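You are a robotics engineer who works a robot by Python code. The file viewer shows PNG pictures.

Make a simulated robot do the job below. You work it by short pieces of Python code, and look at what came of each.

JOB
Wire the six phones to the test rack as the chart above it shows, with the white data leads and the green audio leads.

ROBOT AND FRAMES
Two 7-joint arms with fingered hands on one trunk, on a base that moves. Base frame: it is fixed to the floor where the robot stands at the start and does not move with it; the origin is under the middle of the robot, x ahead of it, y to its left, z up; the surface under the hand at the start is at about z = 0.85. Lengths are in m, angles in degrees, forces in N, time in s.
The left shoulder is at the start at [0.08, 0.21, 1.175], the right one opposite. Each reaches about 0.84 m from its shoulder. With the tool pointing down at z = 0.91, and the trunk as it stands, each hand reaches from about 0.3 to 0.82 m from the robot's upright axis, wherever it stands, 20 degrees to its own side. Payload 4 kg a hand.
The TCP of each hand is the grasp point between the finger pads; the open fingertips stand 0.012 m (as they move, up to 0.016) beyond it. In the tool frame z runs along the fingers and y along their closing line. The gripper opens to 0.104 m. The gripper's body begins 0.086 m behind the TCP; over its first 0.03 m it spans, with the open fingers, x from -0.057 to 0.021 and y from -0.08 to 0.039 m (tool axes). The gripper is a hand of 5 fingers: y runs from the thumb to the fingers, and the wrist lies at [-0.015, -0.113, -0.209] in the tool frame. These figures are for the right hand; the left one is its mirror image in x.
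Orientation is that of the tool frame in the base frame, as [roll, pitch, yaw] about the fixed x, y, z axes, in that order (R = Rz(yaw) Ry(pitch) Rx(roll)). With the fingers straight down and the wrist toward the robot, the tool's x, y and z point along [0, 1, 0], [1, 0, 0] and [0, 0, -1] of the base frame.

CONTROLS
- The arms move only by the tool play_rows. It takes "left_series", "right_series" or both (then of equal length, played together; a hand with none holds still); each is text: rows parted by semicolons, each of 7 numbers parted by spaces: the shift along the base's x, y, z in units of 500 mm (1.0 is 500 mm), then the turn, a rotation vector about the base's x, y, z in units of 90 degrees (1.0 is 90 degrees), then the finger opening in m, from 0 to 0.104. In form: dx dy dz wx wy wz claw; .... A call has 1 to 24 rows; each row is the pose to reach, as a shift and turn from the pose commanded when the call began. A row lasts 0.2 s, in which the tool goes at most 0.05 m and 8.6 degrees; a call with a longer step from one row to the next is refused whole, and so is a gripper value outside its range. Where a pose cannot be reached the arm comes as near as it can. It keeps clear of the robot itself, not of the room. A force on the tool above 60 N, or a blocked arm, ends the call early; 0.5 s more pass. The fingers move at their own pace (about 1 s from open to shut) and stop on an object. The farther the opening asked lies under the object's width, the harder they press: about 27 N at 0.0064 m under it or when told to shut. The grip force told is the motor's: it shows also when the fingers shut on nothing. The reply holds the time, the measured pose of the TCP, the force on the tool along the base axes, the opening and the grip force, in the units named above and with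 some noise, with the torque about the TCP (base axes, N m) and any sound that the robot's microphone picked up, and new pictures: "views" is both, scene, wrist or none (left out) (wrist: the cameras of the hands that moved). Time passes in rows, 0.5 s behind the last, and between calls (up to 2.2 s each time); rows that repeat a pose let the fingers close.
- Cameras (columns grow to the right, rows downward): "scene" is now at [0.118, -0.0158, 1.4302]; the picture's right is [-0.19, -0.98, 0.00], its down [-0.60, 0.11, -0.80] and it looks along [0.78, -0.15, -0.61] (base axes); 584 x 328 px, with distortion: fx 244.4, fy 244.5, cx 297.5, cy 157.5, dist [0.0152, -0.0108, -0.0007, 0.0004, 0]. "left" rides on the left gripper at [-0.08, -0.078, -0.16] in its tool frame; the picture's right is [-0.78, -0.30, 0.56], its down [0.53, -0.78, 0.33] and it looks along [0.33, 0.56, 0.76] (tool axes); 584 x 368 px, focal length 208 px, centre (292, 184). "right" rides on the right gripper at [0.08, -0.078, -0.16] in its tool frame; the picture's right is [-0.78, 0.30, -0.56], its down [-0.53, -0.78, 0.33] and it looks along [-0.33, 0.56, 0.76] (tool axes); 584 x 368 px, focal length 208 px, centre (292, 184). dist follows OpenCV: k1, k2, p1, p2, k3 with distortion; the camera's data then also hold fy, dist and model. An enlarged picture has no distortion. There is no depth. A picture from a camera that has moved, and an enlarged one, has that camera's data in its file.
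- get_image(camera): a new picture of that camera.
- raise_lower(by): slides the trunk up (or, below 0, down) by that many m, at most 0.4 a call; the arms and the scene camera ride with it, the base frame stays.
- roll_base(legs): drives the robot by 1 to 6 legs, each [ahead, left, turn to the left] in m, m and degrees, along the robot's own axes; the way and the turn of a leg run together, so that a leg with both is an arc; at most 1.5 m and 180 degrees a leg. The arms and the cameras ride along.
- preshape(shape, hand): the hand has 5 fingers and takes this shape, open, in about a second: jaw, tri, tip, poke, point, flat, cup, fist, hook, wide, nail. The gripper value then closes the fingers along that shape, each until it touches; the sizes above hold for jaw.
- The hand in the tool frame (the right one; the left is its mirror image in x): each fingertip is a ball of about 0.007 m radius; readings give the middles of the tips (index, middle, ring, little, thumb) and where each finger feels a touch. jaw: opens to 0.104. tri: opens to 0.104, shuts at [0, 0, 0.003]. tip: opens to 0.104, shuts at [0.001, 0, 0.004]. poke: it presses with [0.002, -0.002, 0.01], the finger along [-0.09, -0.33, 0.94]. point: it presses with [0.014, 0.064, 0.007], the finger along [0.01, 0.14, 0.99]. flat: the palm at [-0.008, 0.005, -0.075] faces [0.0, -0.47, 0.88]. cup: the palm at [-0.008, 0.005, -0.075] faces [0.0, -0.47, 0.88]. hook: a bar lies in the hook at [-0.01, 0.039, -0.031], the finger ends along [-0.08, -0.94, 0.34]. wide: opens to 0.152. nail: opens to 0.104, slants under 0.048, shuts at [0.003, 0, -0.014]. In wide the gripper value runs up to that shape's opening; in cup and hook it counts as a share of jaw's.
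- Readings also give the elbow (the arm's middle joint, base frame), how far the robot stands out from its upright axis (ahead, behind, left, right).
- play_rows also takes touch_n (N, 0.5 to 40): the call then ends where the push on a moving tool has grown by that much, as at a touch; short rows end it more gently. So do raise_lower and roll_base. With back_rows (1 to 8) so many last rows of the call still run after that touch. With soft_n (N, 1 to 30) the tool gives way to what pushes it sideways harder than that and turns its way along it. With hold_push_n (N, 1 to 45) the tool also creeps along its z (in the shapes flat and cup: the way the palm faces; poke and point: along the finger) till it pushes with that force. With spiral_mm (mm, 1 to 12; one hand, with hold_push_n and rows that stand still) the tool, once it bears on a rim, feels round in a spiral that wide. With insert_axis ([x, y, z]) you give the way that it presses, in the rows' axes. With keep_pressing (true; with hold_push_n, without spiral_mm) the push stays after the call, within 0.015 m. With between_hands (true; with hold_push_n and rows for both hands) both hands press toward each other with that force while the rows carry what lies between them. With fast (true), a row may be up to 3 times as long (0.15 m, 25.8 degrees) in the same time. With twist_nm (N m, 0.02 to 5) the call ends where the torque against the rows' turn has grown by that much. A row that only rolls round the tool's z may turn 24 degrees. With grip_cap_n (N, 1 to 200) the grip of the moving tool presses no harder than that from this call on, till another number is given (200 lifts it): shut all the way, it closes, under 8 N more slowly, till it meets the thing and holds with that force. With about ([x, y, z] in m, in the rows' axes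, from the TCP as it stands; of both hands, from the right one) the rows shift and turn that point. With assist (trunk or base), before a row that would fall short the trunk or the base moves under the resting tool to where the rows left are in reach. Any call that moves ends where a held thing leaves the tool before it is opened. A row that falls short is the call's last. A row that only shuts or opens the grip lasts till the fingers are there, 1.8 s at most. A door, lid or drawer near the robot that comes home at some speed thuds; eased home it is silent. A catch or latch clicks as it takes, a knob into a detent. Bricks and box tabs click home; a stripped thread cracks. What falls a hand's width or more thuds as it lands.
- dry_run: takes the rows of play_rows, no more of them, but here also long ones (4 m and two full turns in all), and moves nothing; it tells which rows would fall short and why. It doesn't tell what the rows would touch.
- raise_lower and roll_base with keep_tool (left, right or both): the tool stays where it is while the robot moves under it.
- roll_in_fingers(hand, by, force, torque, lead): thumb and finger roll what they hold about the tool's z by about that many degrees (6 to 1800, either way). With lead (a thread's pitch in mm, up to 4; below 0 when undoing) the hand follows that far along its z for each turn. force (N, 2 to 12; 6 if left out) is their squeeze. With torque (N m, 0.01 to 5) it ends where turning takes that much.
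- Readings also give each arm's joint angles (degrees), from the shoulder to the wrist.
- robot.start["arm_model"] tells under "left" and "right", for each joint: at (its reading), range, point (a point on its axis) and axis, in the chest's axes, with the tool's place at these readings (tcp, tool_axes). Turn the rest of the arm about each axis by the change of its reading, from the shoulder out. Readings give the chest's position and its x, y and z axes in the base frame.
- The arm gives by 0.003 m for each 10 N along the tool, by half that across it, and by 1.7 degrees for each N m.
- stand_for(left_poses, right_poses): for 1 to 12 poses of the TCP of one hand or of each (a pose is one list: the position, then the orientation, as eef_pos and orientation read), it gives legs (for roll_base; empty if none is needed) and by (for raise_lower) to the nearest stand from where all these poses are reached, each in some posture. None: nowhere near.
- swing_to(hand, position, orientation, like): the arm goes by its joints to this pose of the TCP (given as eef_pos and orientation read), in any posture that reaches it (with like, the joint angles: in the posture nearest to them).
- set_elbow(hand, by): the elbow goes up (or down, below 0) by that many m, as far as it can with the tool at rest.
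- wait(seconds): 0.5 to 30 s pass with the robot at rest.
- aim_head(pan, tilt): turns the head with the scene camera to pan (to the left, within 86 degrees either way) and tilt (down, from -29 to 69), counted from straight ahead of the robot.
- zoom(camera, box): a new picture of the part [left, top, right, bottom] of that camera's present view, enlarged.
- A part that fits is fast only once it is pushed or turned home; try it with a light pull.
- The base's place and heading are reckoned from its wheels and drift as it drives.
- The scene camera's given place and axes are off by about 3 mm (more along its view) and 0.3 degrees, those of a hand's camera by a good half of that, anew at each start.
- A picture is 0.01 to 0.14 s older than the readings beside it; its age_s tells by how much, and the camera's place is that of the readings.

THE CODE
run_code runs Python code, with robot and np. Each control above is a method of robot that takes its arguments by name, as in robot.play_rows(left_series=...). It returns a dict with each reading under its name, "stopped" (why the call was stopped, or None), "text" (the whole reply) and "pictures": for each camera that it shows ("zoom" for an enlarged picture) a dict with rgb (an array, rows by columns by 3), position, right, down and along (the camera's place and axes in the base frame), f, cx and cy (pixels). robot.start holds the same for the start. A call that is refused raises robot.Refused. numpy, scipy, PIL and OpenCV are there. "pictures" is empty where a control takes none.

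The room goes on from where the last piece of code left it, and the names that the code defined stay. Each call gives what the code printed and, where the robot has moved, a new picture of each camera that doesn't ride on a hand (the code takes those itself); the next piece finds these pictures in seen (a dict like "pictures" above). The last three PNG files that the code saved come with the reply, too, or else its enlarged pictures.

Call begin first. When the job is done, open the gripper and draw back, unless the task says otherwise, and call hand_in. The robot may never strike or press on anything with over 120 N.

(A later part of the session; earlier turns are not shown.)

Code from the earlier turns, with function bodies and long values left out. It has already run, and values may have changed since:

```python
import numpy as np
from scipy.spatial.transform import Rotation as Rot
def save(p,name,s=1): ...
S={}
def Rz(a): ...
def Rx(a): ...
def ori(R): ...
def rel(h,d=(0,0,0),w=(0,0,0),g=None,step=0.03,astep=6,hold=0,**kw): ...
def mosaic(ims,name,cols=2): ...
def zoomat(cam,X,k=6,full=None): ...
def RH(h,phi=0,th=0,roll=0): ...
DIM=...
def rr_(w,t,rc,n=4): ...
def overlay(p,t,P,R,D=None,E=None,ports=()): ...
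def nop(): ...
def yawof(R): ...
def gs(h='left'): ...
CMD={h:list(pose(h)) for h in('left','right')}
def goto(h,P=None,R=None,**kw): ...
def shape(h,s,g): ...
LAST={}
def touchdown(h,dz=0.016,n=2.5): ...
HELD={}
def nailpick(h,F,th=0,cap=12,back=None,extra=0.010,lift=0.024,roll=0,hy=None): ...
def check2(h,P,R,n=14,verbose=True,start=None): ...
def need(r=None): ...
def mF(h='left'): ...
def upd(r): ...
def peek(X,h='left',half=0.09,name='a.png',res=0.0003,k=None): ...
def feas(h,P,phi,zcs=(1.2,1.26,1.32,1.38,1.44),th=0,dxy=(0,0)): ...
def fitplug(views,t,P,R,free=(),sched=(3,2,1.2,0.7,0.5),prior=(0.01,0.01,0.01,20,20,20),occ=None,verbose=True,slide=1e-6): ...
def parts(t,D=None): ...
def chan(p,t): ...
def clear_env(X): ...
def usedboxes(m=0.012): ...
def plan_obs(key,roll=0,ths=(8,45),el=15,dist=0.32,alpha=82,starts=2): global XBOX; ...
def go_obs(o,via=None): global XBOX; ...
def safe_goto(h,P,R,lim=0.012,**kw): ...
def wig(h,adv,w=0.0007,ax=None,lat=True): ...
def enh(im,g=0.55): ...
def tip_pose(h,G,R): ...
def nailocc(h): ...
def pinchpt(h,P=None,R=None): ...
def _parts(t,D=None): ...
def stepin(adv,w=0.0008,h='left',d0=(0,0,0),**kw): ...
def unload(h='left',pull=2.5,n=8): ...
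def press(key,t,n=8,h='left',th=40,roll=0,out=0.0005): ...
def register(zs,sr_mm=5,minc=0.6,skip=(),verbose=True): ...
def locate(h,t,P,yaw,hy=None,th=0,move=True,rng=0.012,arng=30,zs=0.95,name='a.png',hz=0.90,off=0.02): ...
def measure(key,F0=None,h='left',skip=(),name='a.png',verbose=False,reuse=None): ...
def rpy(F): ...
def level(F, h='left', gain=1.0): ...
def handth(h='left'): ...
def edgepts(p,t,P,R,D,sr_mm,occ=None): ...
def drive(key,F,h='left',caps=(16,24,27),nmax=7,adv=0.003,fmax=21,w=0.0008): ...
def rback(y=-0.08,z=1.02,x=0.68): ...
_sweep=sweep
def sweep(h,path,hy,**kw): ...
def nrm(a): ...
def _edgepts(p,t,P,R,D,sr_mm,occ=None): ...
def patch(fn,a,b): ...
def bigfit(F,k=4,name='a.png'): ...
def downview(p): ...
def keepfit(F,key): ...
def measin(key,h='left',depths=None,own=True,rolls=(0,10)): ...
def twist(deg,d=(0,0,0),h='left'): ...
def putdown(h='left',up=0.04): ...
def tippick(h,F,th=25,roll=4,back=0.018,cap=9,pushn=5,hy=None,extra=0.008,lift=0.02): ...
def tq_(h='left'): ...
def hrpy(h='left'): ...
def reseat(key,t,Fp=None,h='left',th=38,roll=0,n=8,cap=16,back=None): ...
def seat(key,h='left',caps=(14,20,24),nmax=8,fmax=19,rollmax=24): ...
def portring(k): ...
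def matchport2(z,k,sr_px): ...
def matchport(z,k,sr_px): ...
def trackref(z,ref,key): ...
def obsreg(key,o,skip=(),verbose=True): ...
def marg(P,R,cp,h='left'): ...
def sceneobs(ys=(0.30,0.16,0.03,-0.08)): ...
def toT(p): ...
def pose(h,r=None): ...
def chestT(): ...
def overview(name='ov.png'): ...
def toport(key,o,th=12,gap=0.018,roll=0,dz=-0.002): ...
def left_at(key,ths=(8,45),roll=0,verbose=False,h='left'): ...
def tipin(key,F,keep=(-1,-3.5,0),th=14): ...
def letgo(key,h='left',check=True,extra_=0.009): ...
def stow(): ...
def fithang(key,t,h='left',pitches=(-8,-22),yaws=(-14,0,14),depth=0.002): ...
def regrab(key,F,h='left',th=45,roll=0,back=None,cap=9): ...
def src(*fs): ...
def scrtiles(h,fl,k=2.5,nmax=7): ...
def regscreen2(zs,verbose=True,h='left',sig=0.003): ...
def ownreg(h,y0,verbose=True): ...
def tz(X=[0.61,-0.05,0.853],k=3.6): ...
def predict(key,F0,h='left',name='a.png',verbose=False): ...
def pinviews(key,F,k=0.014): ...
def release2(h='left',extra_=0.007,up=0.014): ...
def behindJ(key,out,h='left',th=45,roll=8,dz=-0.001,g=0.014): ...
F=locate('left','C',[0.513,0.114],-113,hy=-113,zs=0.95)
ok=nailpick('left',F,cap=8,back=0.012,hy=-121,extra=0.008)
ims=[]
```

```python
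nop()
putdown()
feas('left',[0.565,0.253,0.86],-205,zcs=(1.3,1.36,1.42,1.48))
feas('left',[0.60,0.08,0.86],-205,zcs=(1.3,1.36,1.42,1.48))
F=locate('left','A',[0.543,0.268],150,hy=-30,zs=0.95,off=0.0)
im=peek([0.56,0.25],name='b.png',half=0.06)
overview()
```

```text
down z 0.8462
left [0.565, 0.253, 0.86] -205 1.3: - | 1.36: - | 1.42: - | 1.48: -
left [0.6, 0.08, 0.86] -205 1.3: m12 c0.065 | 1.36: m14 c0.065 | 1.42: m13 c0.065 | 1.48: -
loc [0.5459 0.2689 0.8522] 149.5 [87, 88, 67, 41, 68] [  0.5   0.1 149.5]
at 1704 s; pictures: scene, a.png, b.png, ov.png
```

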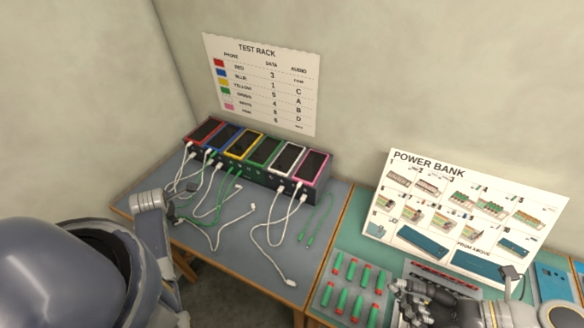

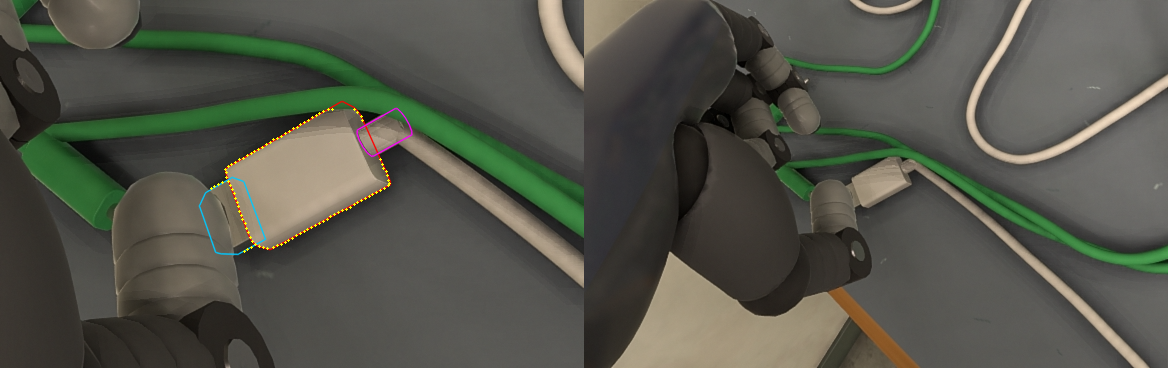

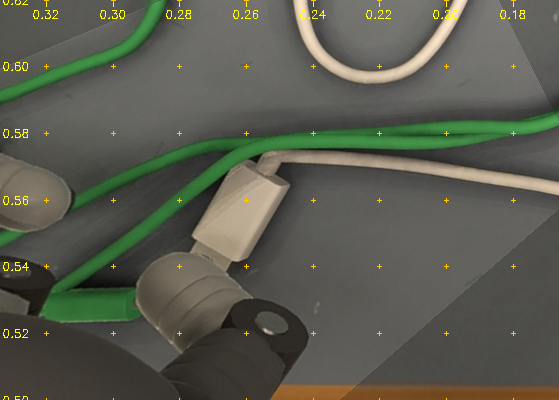

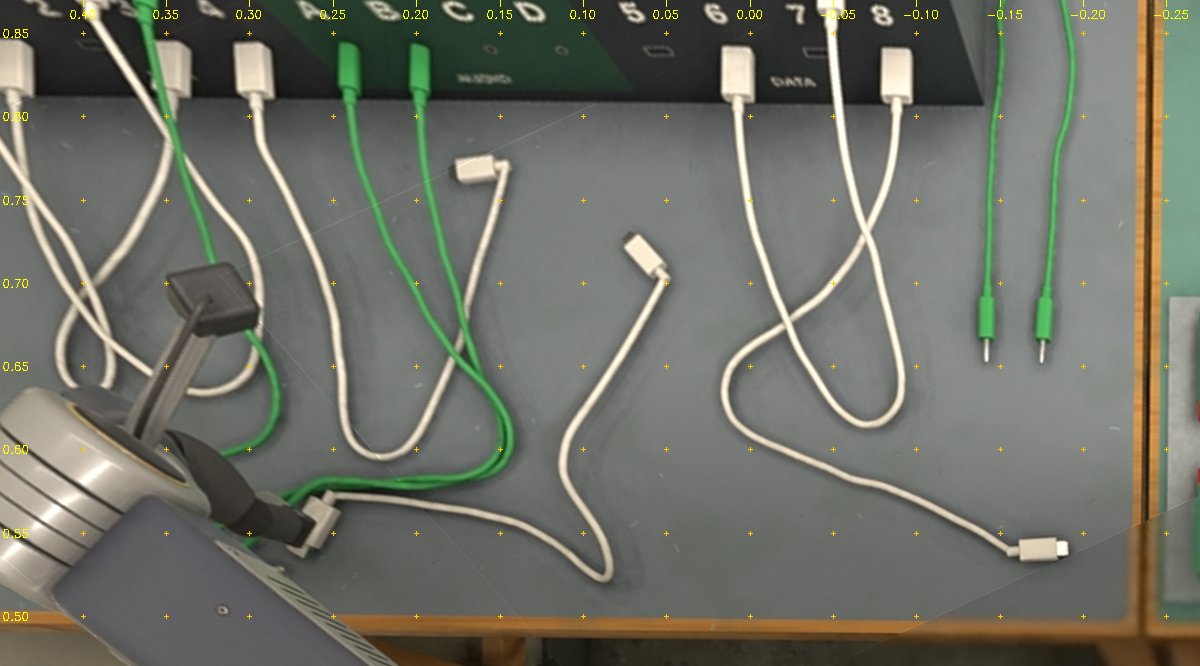

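```python
nop()
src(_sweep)
sweep('left',[(0.563,0.118),(0.548,0.09),(0.54,0.03),(0.535,-0.04)],-50,zs=0.93)
stow();overview()
```

```text
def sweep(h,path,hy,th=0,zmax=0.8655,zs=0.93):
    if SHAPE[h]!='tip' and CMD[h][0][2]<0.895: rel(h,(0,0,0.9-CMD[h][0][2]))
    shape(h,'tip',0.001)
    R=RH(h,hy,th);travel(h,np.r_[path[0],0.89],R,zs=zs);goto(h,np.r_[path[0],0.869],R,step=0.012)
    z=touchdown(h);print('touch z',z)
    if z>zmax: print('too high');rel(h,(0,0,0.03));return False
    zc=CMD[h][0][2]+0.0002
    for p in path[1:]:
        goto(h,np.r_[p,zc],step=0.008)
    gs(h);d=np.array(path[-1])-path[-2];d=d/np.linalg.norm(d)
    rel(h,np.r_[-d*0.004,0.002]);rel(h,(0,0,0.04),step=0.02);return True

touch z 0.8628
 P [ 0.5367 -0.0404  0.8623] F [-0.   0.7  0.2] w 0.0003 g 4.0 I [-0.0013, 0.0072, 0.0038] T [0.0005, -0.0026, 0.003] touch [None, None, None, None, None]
at 1730 s; pictures: scene, ov.png
```

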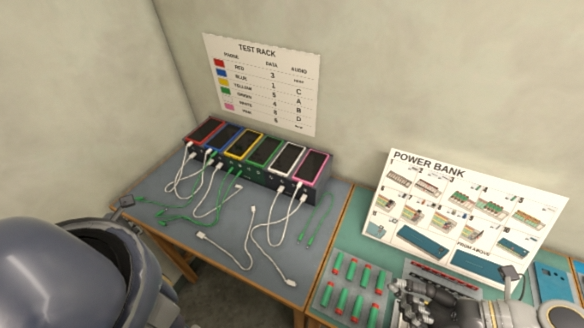

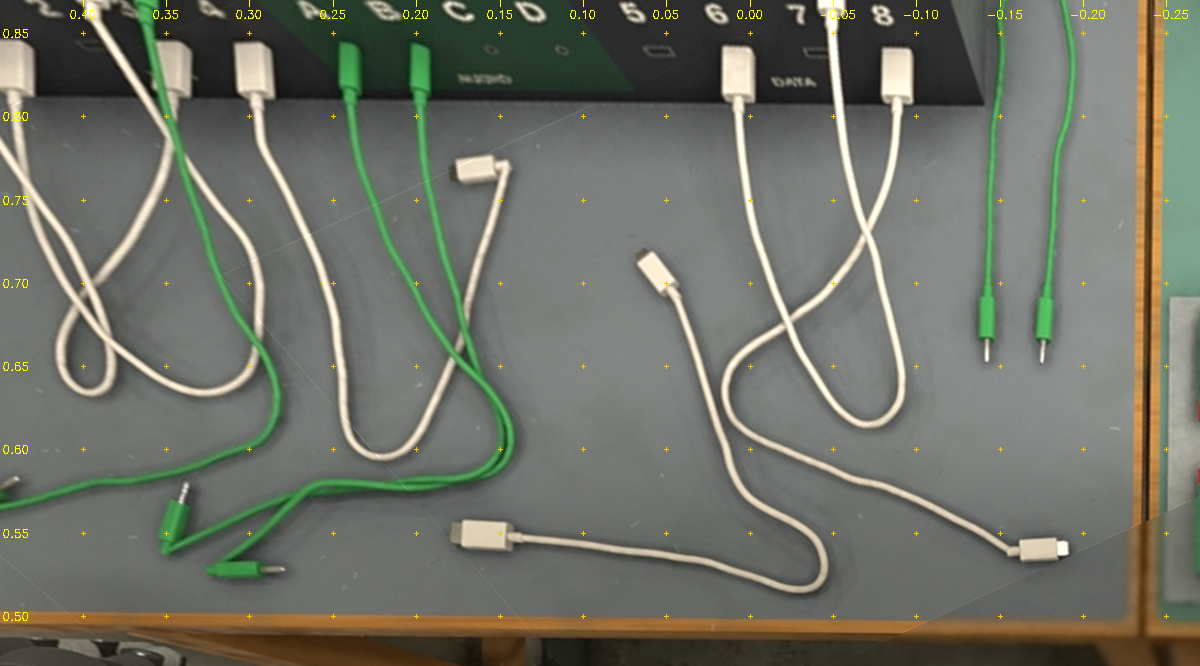

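```python
nop()
shape('left','nail',0.022)
print(check2('left',[0.69,0.045,0.90],RH('left',25,0))[0])
F=locate('left','C',[0.716,0.062],38,hy=25,zs=0.95)
ok=nailpick('left',F,cap=8,back=0.013,hy=F['yaw']-12,extra=0.008)
mosaic(LAST['loc']+LAST['pk'],'a.png')
```

```text
check2 left err 0.0000 marg 19 env 0.036 other 0.220 q [ -1.  31.  16.  59. -44. -96. 101.]
[np.float64(6.677629709391882e-16), np.float64(18.681486757649026), np.float64(0.036000000000000046), np.float64(0.22034587245374943)]
loc [0.7154 0.0661 0.8529] 37.8 [68, 68, 37, 29, 67] [-0.2 -0.8 37.8]
 P [0.7047 0.0579 0.8438] F [-0.7  0.1  0.6] w 0.0206 g 0.1 I [-0.0032, 0.0171, -0.0144] T [-0.0018, -0.0186, -0.0139] touch [[-0.0059, 0.0131, -0.007], None, None, None, None]
 P [0.7039 0.057  0.8416] F [-0.4  0.8  3.1] w 0.0091 g 4.7 I [-0.0024, 0.0105, -0.0138] T [-0.002, -0.0129, -0.0157] touch [[-0.003, 0.0073, -0.0102], None, None, None, [-0.0026, -0.0069, -0.011]]
 P [0.7037 0.0573 0.8661] F [1.  0.  0.3] w 0.0073 g 5.6 I [-0.0031, 0.0102, -0.013] T [-0.0011, -0.013, -0.0151] touch [[-0.002, 0.0047, -0.0101], None, None, None, [-0.0009, -0.0082, -0.0099]]
 P [0.7034 0.0572 0.8656] F [-0.1 -0.2  0.1] w 0.0068 g 8.3 I [-0.0037, 0.0092, -0.014] T [-0.0011, -0.013, -0.0151] touch [[0.0003, 0.0038, -0.0101], None, None, None, [-0.0003, -0.007, -0.0093]]
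at 1747 s; pictures: scene, a.png
```

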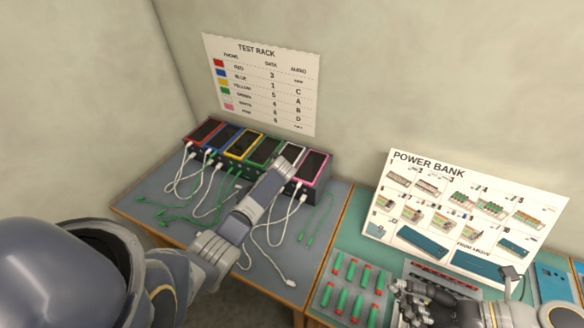

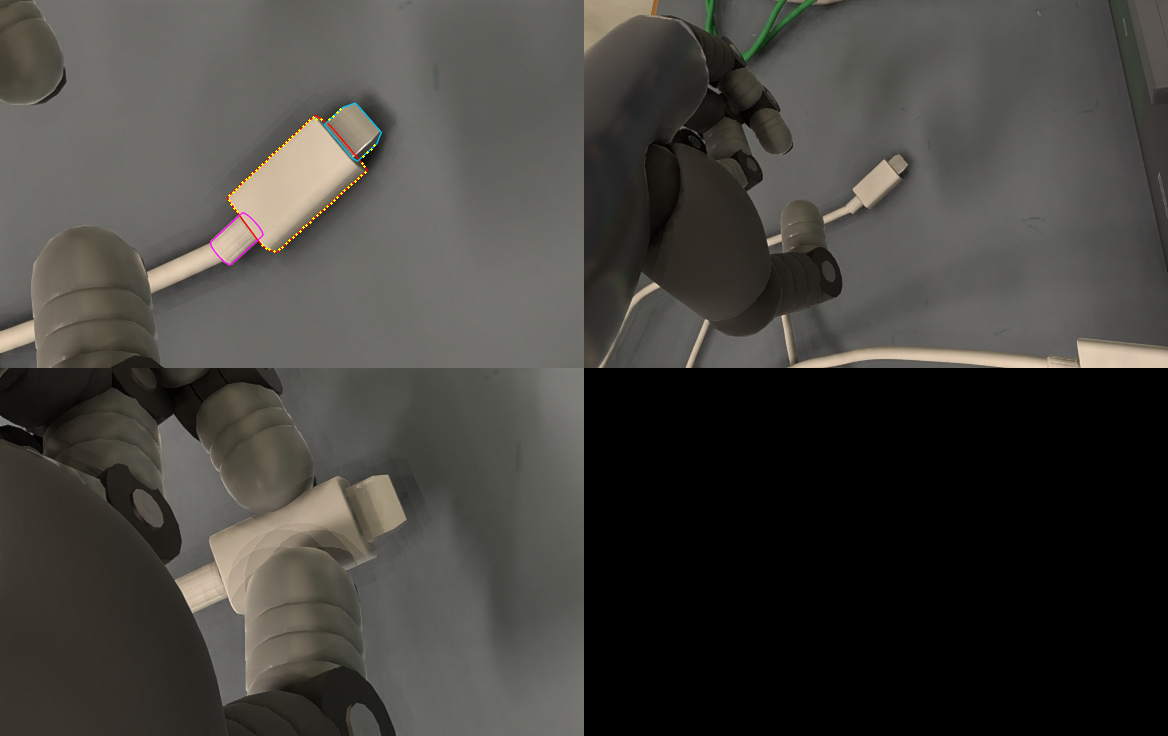

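```python
nop();ims=[]
for P,hy in(([0.67,0.04,0.95],10),([0.60,-0.05,1.02],-30),([0.56,-0.13,1.03],-70),([0.61,-0.03,0.98],-70),([0.58,-0.02,0.92],-95),([0.525,-0.06,0.875],-100)):
    safe_goto('left',P,RH('left',hy,0),step=0.015,hold=1,lim=-0.02);ims.append(tz([0.58,0.0,0.86],3.2))
gs();mosaic(ims,'a.png')
```

```text
P [ 0.5239 -0.0613  0.8748] F [ 0.7  1.2 -0.7] w 0.0061 g 8.1 I [-0.0037, 0.0092, -0.014] T [-0.0028, -0.0114, -0.0148] touch [[-0.0024, 0.0036, -0.0102], None, None, None, [0.0005, -0.0069, -0.009]]
at 1760 s; pictures: scene, a.png
```

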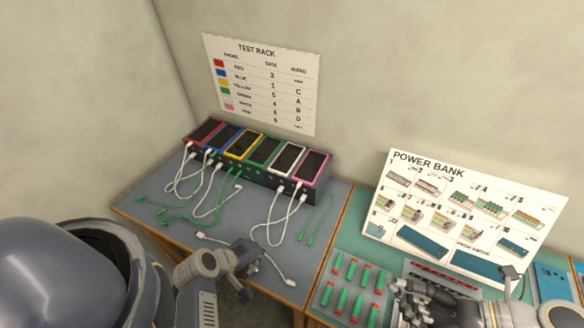

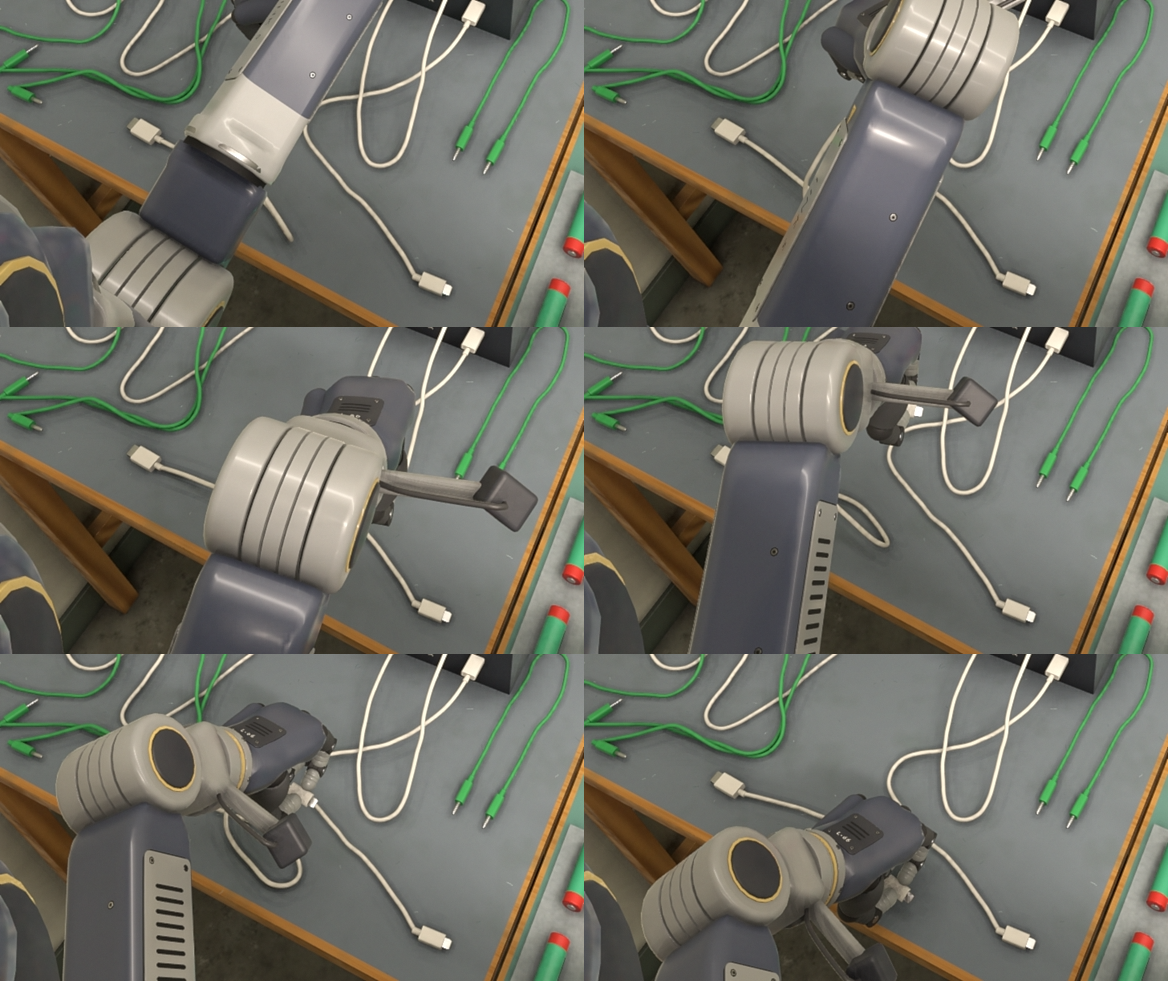

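```python
nop()
safe_goto('left',[0.515,-0.105,0.868],RH('left',-95,0),step=0.015,hold=1,lim=-0.02)
mosaic([zoomat('left',pinchpt('left'),1.8)['rgb'],tz([0.55,-0.03,0.86],4),zoomat('right',[0.53,-0.06,0.86],4)['rgb']],'a.png')
```

```text
at 1762 s; pictures: scene, a.png
```

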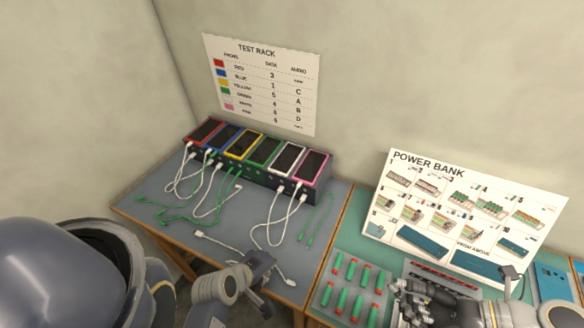

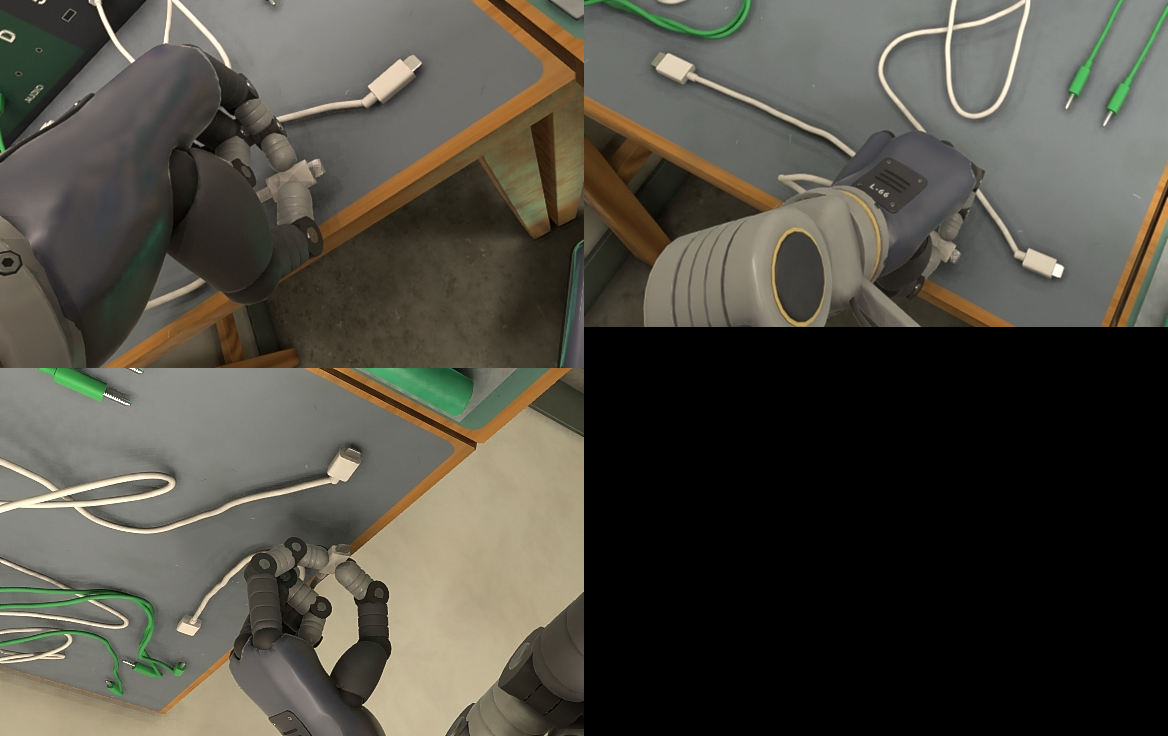

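```python
nop()
safe_goto('left',[0.524,-0.10,0.866],RH('left',-98,0),step=0.015,lim=-0.02)
putdown()
stow();overview()
```

```text
down z 0.8454
at 1775 s; pictures: scene, ov.png
```

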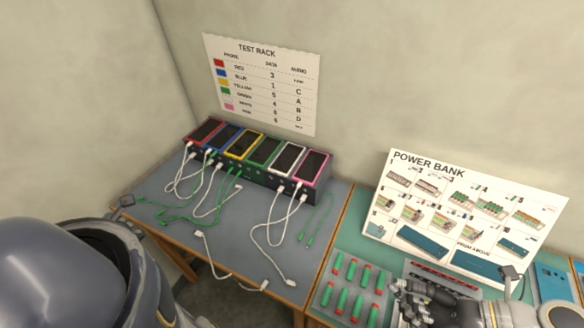

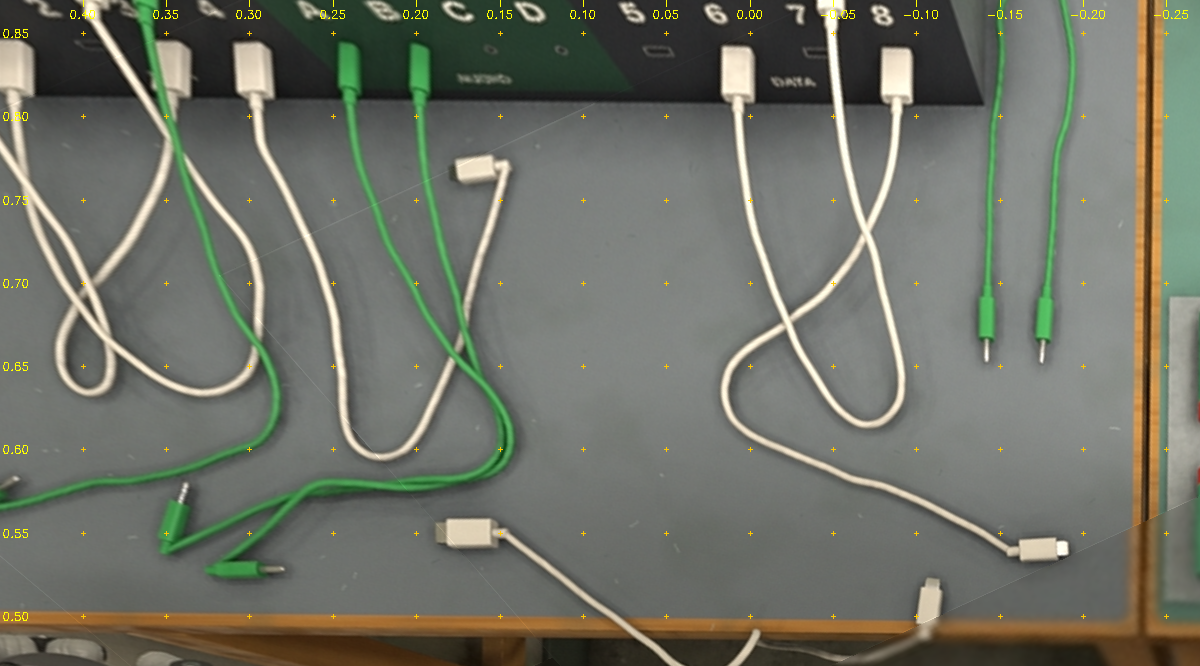

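```python
nop()
F=locate('left','A',[0.55,0.181],90,hy=-90,zs=0.94,off=0.0)
ok=nailpick('left',F,cap=8,back=0.016,hy=F['yaw']-180-8,extra=0.008,lift=0.016)
mosaic(LAST['loc']+LAST['pk']+[tz([0.52,0.0,0.85],3.2)],'a.png')
```

```text
loc [0.5508 0.1795 0.8526] 90.3 [93, 93, 66, 48, 65] [ 0.4  0.3 90.3]
 P [0.5516 0.167  0.8467] F [-0.2  0.3  1.3] w 0.0237 g 0.1 I [-0.0027, 0.0188, -0.0129] T [-0.0016, -0.0196, -0.0143] touch [None, None, None, None, None]
 P [0.5527 0.1664 0.8467] F [ 2.2 -0.2  3. ] w 0.0115 g 4.8 I [-0.0035, 0.0129, -0.0136] T [-0.0034, -0.0142, -0.0145] touch [[0.0001, 0.0075, -0.0088], None, None, None, [0.0012, -0.0092, -0.0079]]
 P [0.5511 0.167  0.8618] F [0.1 0.6 0.7] w 0.0109 g 4.5 I [-0.0031, 0.0122, -0.0126] T [-0.0029, -0.0146, -0.0158] touch [[-0.001, 0.0074, -0.0082], None, None, None, [0.0003, -0.0085, -0.0086]]
 P [0.5514 0.1672 0.8618] F [0.1 0.  0.1] w 0.0099 g 7.8 I [-0.0031, 0.0122, -0.0126] T [-0.0029, -0.0146, -0.0158] touch [[0.0005, 0.0074, -0.007], None, None, None, [0.0011, -0.0098, -0.0078]]
at 1787 s; pictures: scene, a.png
```

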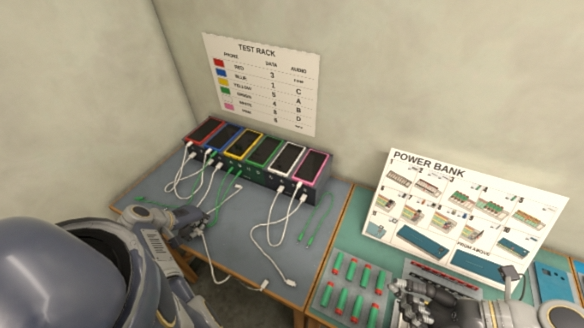

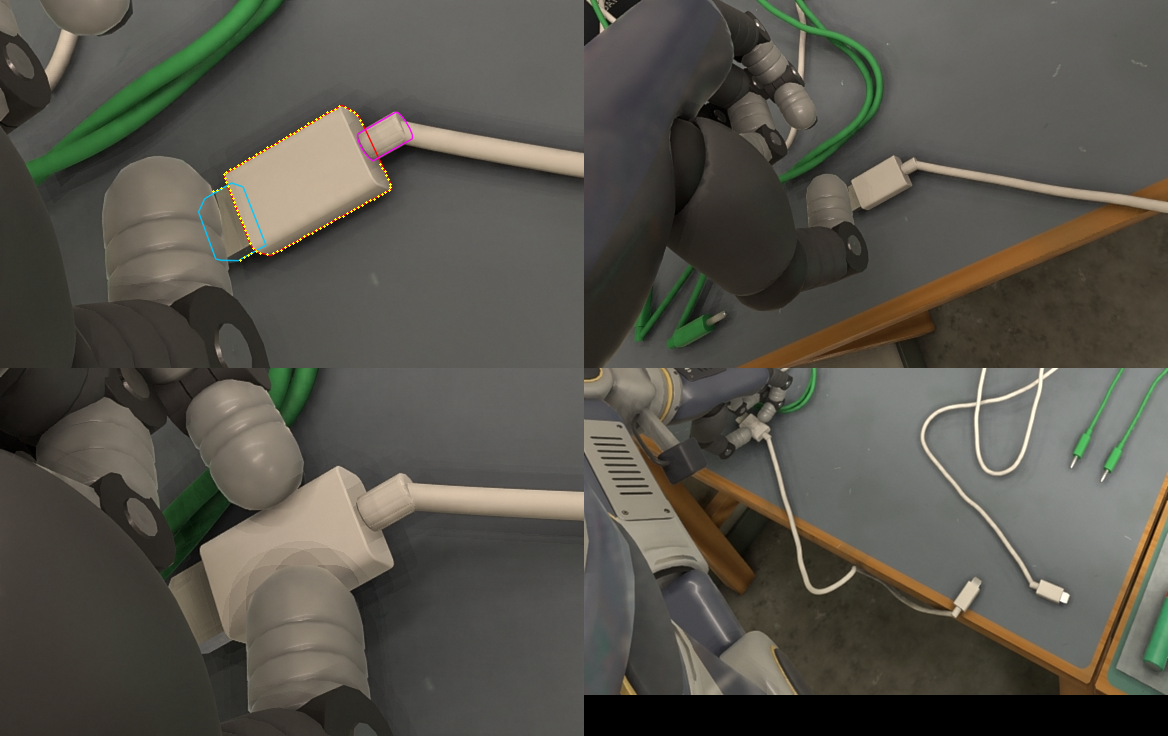

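```python
nop();ims=[]
for P,hy in(([0.60,0.10,0.875],-120),([0.66,0.085,0.872],-150),([0.70,0.075,0.868],-172)):
    W,q=check2('left',P,RH('left',hy,0))
    if W[0]>0.002: break
    goto('left',P,RH('left',hy,0),step=0.012,astep=5,hold=1);need();ims.append(tz([0.55,0.0,0.85],3.2))
gs();mosaic(ims+[zoomat('left',pinchpt('left'),2)['rgb']],'a.png')
```

```text
check2 left err 0.0000 marg 29 env -0.000 other 0.296 q [ 53.  16.   2.  73.  36. -86. -86.]
check2 left err 0.0000 marg 27 env 0.008 other 0.296 q [ 61.  36. -35.  49.  57. -85. -99.]
check2 left err 0.0000 marg 18 env 0.004 other 0.296 q [  47.   54.  -53.   20.   78.  -84. -120.]
 P [0.699  0.0758 0.8676] F [-0.3  0.4 -0.2] w 0.0099 g 7.8 I [-0.0031, 0.0122, -0.0126] T [-0.0029, -0.0146, -0.0158] touch [[0.0014, 0.0071, -0.0065], None, None, None, [0.0006, -0.0088, -0.0071]]
at 1793 s; pictures: scene, a.png
```

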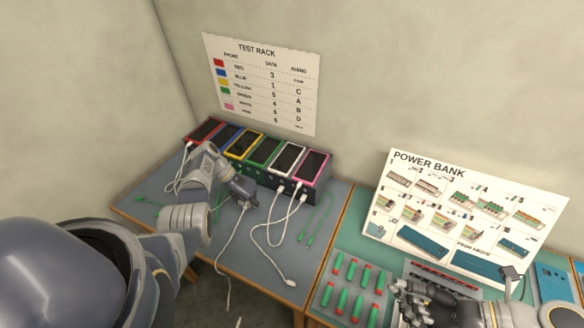

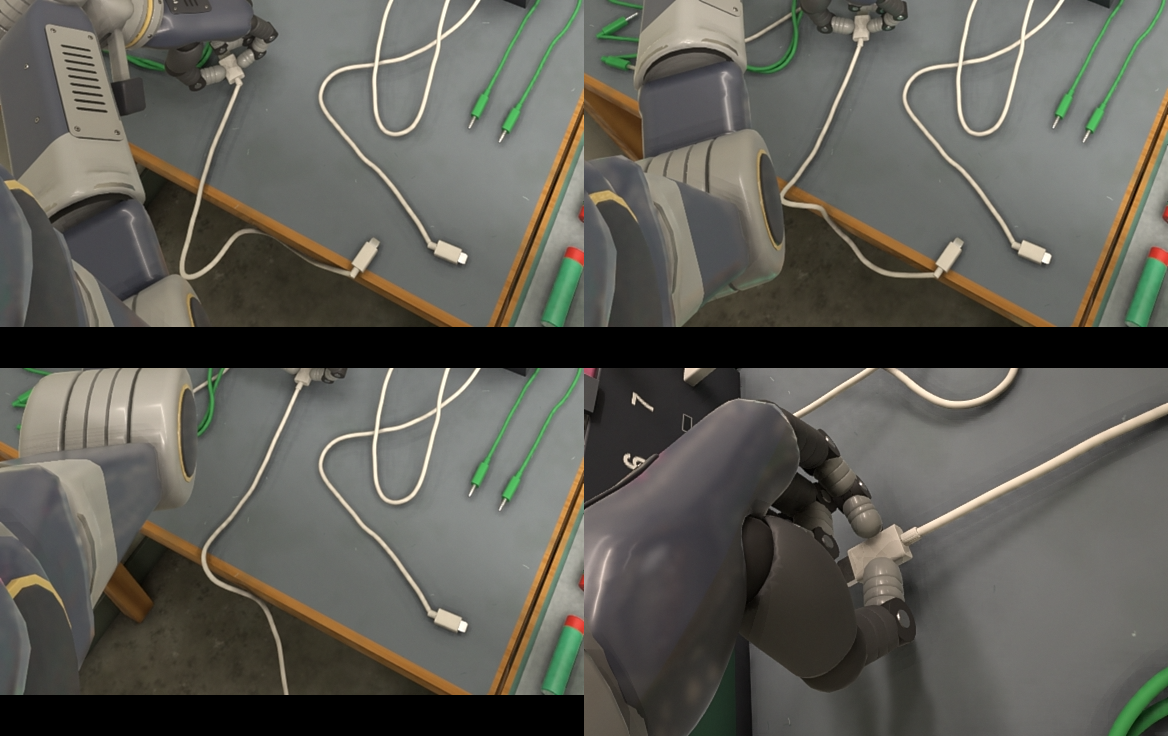

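```python
nop()
P=[0.722,0.056,0.866];W,q=check2('left',P,RH('left',-178,0))
if W[0]<0.002 and W[1]>5: goto('left',P,RH('left',-178,0),step=0.01,hold=1)
gs()
h='left';goto(h,np.r_[CMD[h][0][:2],0.854],step=0.01);z=touchdown(h,dz=0.014,n=1.5);print(z)
rel(h,g=0.027,hold=3);ims=[zoomat('left',pinchpt('left'),3)['rgb']]
upd(robot.wait(seconds=2));ims.append(zoomat('left',pinchpt('left'),3)['rgb']);gs()
mosaic(ims,'a.png')
```

```text
check2 left err 0.0000 marg 1 env 0.002 other 0.296 q [  35.   60.  -34.    3.   64.  -85. -130.]
 P [0.699  0.0758 0.8676] F [-0.3  0.4 -0.2] w 0.0099 g 7.8 I [-0.0031, 0.0122, -0.0126] T [-0.0029, -0.0146, -0.0158] touch [[0.0014, 0.0071, -0.0065], None, None, None, [0.0006, -0.0088, -0.0071]]
0.8483
 P [0.6979 0.0766 0.8484] F [ 0.1 -0.  -0.1] w 0.0268 g 0.1 I [-0.0019, 0.0205, -0.014] T [-0.0023, -0.0219, -0.015] touch [None, None, None, None, None]
at 1801 s; pictures: scene, a.png
```

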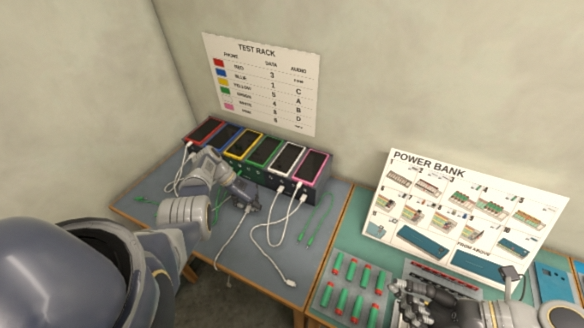

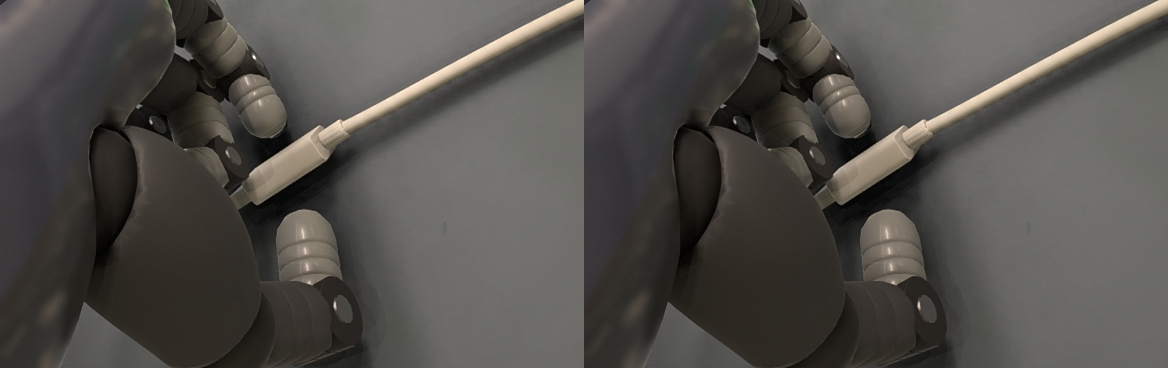

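```python
nop();HELD.pop('left',None)
rel('left',(0,0,0.012),step=0.006);rel('left',(0,0,0.03),step=0.015,hold=2)
mosaic([zoomat('left',[0.70,0.075,0.855],4)['rgb'],tz([0.68,0.07,0.855],6),zoomat('right',[0.70,0.075,0.855],6)['rgb'],zoomat('right',[0.48,0.03,0.78],3)['rgb']],'a.png')
```

```text
at 1803 s; pictures: scene, a.png
```

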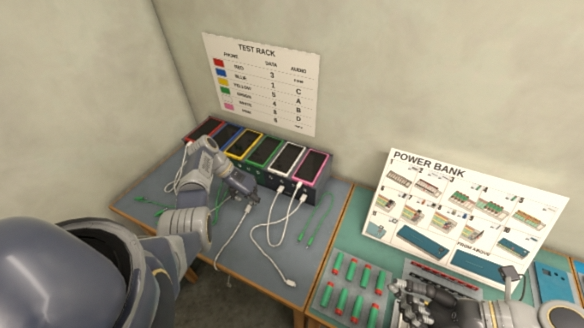

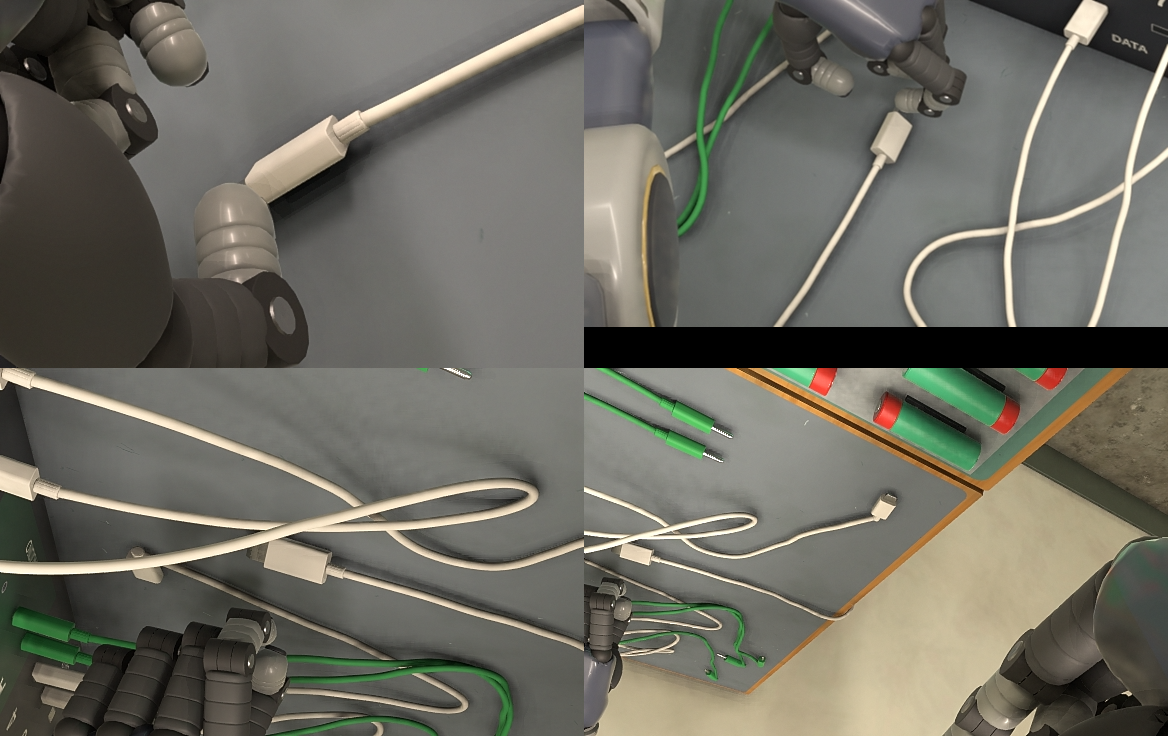

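```python
nop()
safe_goto('left',[0.66,0.08,0.93],RH('left',-120,0),step=0.02)
safe_goto('left',[0.66,0.08,0.93],RH('left',-55,0),step=0.02)
safe_goto('left',[0.675,0.075,0.90],RH('left',5,0),step=0.02,hold=1)
z=zoomat('left',[0.70,0.073,0.857],6);zs_=zoomat('scene',[0.70,0.073,0.857],6)
Fs=[fitplug([z],'A',[x,y,0.8575],Rz(5)@Rx(r),sched=(3,2,1.2,0.7,0.5),prior=(.004,.004,.0008,15,4,10),occ=nailocc('left'),verbose=False) for x in(0.708,0.714) for y in(0.072,0.078) for r in(40,70)]
F=max(Fs,key=lambda F:F['score']);F['yaw']=yawof(F['R']);print(F['P'],Rot.from_matrix(F['R']).as_euler('xyz',degrees=True),F['score'])
mosaic([overlay(z,'A',F['P'],F['R'],E=F['E'][0]),zoomat('left',[0.70,0.073,0.857],2)['rgb']],'a.png')
```

```text
[0.7093 0.0778 0.8544] [49.8869 -2.1359  8.0504] 83.65684737362672
at 1812 s; pictures: scene, a.png
```

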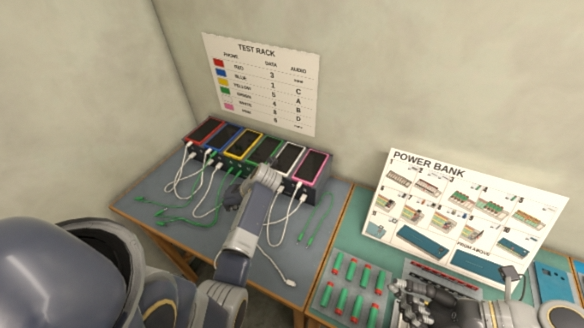

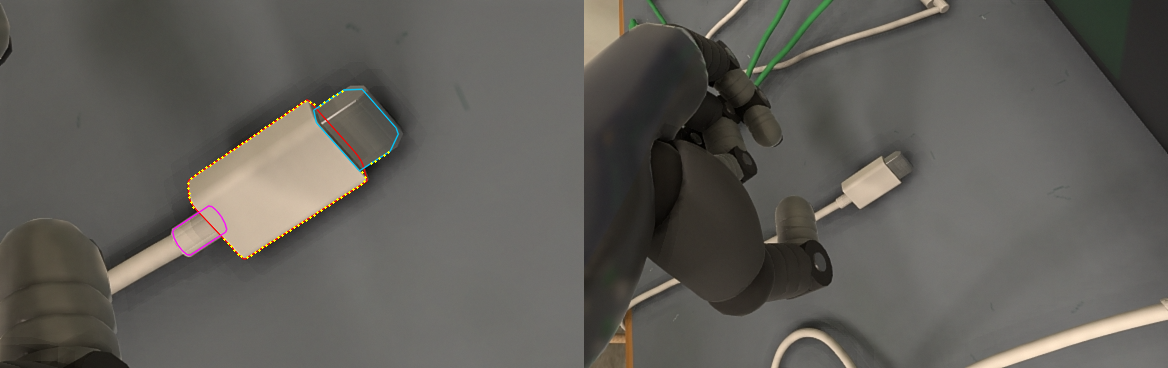

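```python
nop()
ok=nailpick('left',dict(F,P=F['P']+[0,-0.001,0]),cap=9,back=0.017,hy=8,extra=0.010,lift=0.024)
mosaic(LAST['pk']+[zoomat('right',pinchpt('left'),6)['rgb']],'a.png')
```

```text
P [0.6909 0.0728 0.8432] F [0.1 0.4 2.3] w 0.0264 g 0.1 I [-0.0023, 0.0206, -0.0131] T [-0.0023, -0.0219, -0.015] touch [[-0.0059, 0.0156, -0.0062], None, None, None, None]
 P [0.6907 0.0742 0.8412] F [-0.2  0.3  2.9] w 0.007 g 4.9 I [-0.0043, 0.008, -0.0152] T [-0.0028, -0.0135, -0.016] touch [[-0.0048, 0.006, -0.0131], None, None, None, [-0.0031, -0.0089, -0.0122]]
 P [0.6903 0.0729 0.8648] F [-0.3  0.3  0.2] w 0.0043 g 5.2 I [-0.0049, 0.0066, -0.014] T [-0.0029, -0.0121, -0.015] touch [[-0.0041, 0.0018, -0.0146], None, None, None, [-0.0031, -0.0053, -0.0139]]
 P [0.6912 0.0726 0.866 ] F [-0.4 -0.1 -0.4] w 0.0037 g 8.9 I [-0.0034, 0.0072, -0.0136] T [-0.0029, -0.0121, -0.015] touch [[-0.0031, 0.0027, -0.0135], None, None, None, [-0.003, -0.0058, -0.0137]]
at 1820 s; pictures: scene, a.png
```

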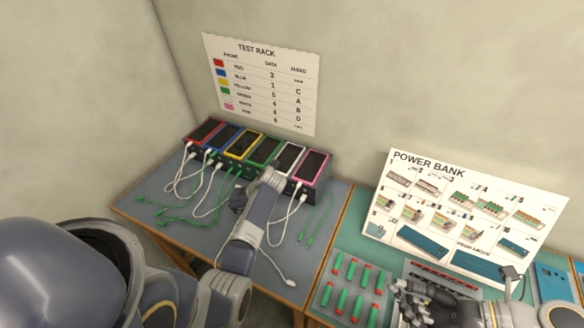

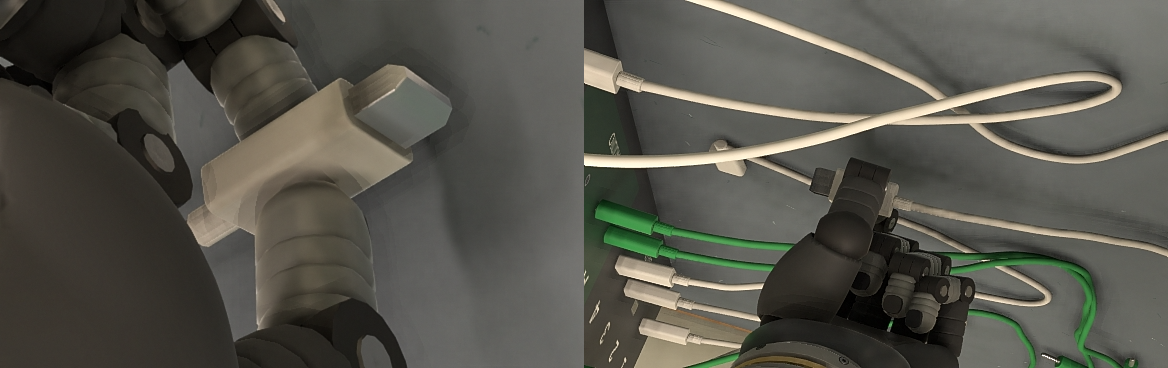

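```python
nop();ims=[]
for P,R in(([0.68,0.06,0.98],RH('left',8,15)),([0.66,0.04,1.10],RH('left',10,35)),([0.66,0.03,1.18],RH('left',12,45)),([0.67,0.02,1.24],RH('left',12,55))):
    safe_goto('left',P,R,step=0.012,astep=5,hold=2);need();print(mF('left').round(1),S['left_joint angles']);ims.append(zoomat('right',[0.55,0.02,0.88],2.5)['rgb'])
mosaic(ims,'a.png')
```

```text
[-0.5 -0.2 -0.2] [8.9, 14.3, 1.5, 93.6, -36.6, -90.9, 86.1]
[-0.3 -0.3  0. ] [6.0, 8.8, 0.2, 119.0, -38.9, -93.9, 90.9]
[-0.3 -0.1 -0. ] [3.2, 15.5, -1.6, 126.8, -44.0, -100.0, 91.0]
[ 0.5 -0.1 -0. ] [1.0, 21.2, -3.4, 129.8, -48.0, -100.1, 92.2]
at 1829 s; pictures: scene, a.png
```

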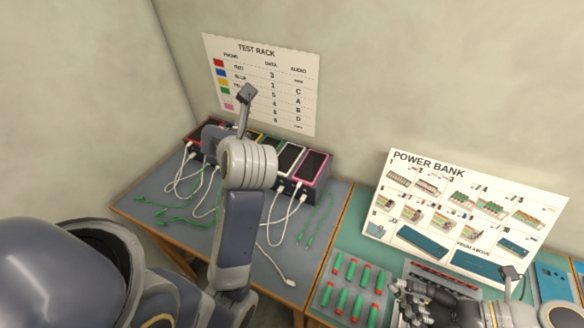

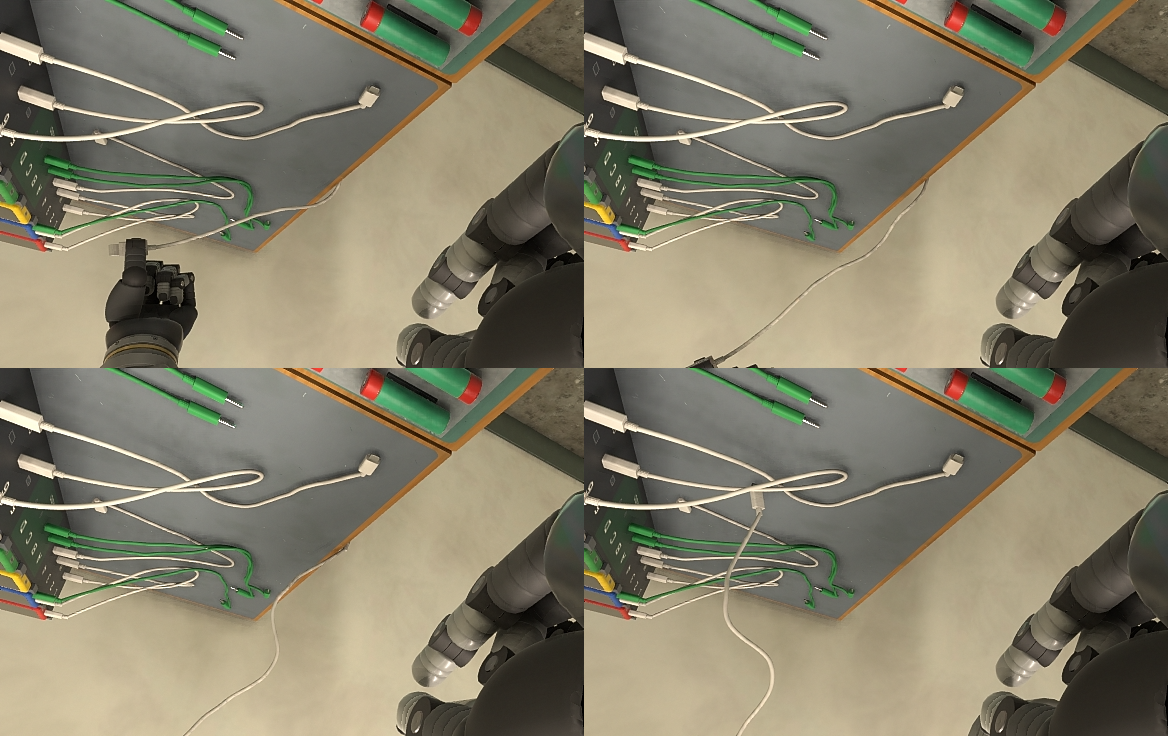

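```python
nop()
safe_goto('left',[0.67,0.03,1.30],RH('left',12,62),step=0.012,astep=5)
W,q=check2('left',[0.57,-0.06,1.30],RH('left',5,62))
if W[0]<0.002 and W[1]>5: goto('left',[0.57,-0.06,1.30],RH('left',5,62),step=0.008,astep=5)
upd(robot.wait(seconds=3));gs();print(S['left_joint angles'])
zr=zoomat('right',[0.57,-0.06,0.92],2.5);zs_=zoomat('scene',[0.57,-0.06,0.9],2.5)
mosaic([zr['rgb'],zs_['rgb']],'a.png')
```

```text
check2 left err 0.0208 marg 0 env 0.163 other 0.131 q [-80.  35.  45. 147. -87. -88.  74.]
 P [0.6697 0.0284 1.3006] F [-0.1 -0.  -0.4] w 0.0032 g 9.6 I [-0.0065, 0.007, -0.0149] T [-0.0041, -0.0126, -0.015] touch [[-0.005, 0.0018, -0.014], None, None, None, [-0.0038, -0.0057, -0.0137]]
[2.2, 30.2, -2.4, 132.1, -47.5, -101.3, 87.3]
at 1836 s; pictures: scene, a.png
```

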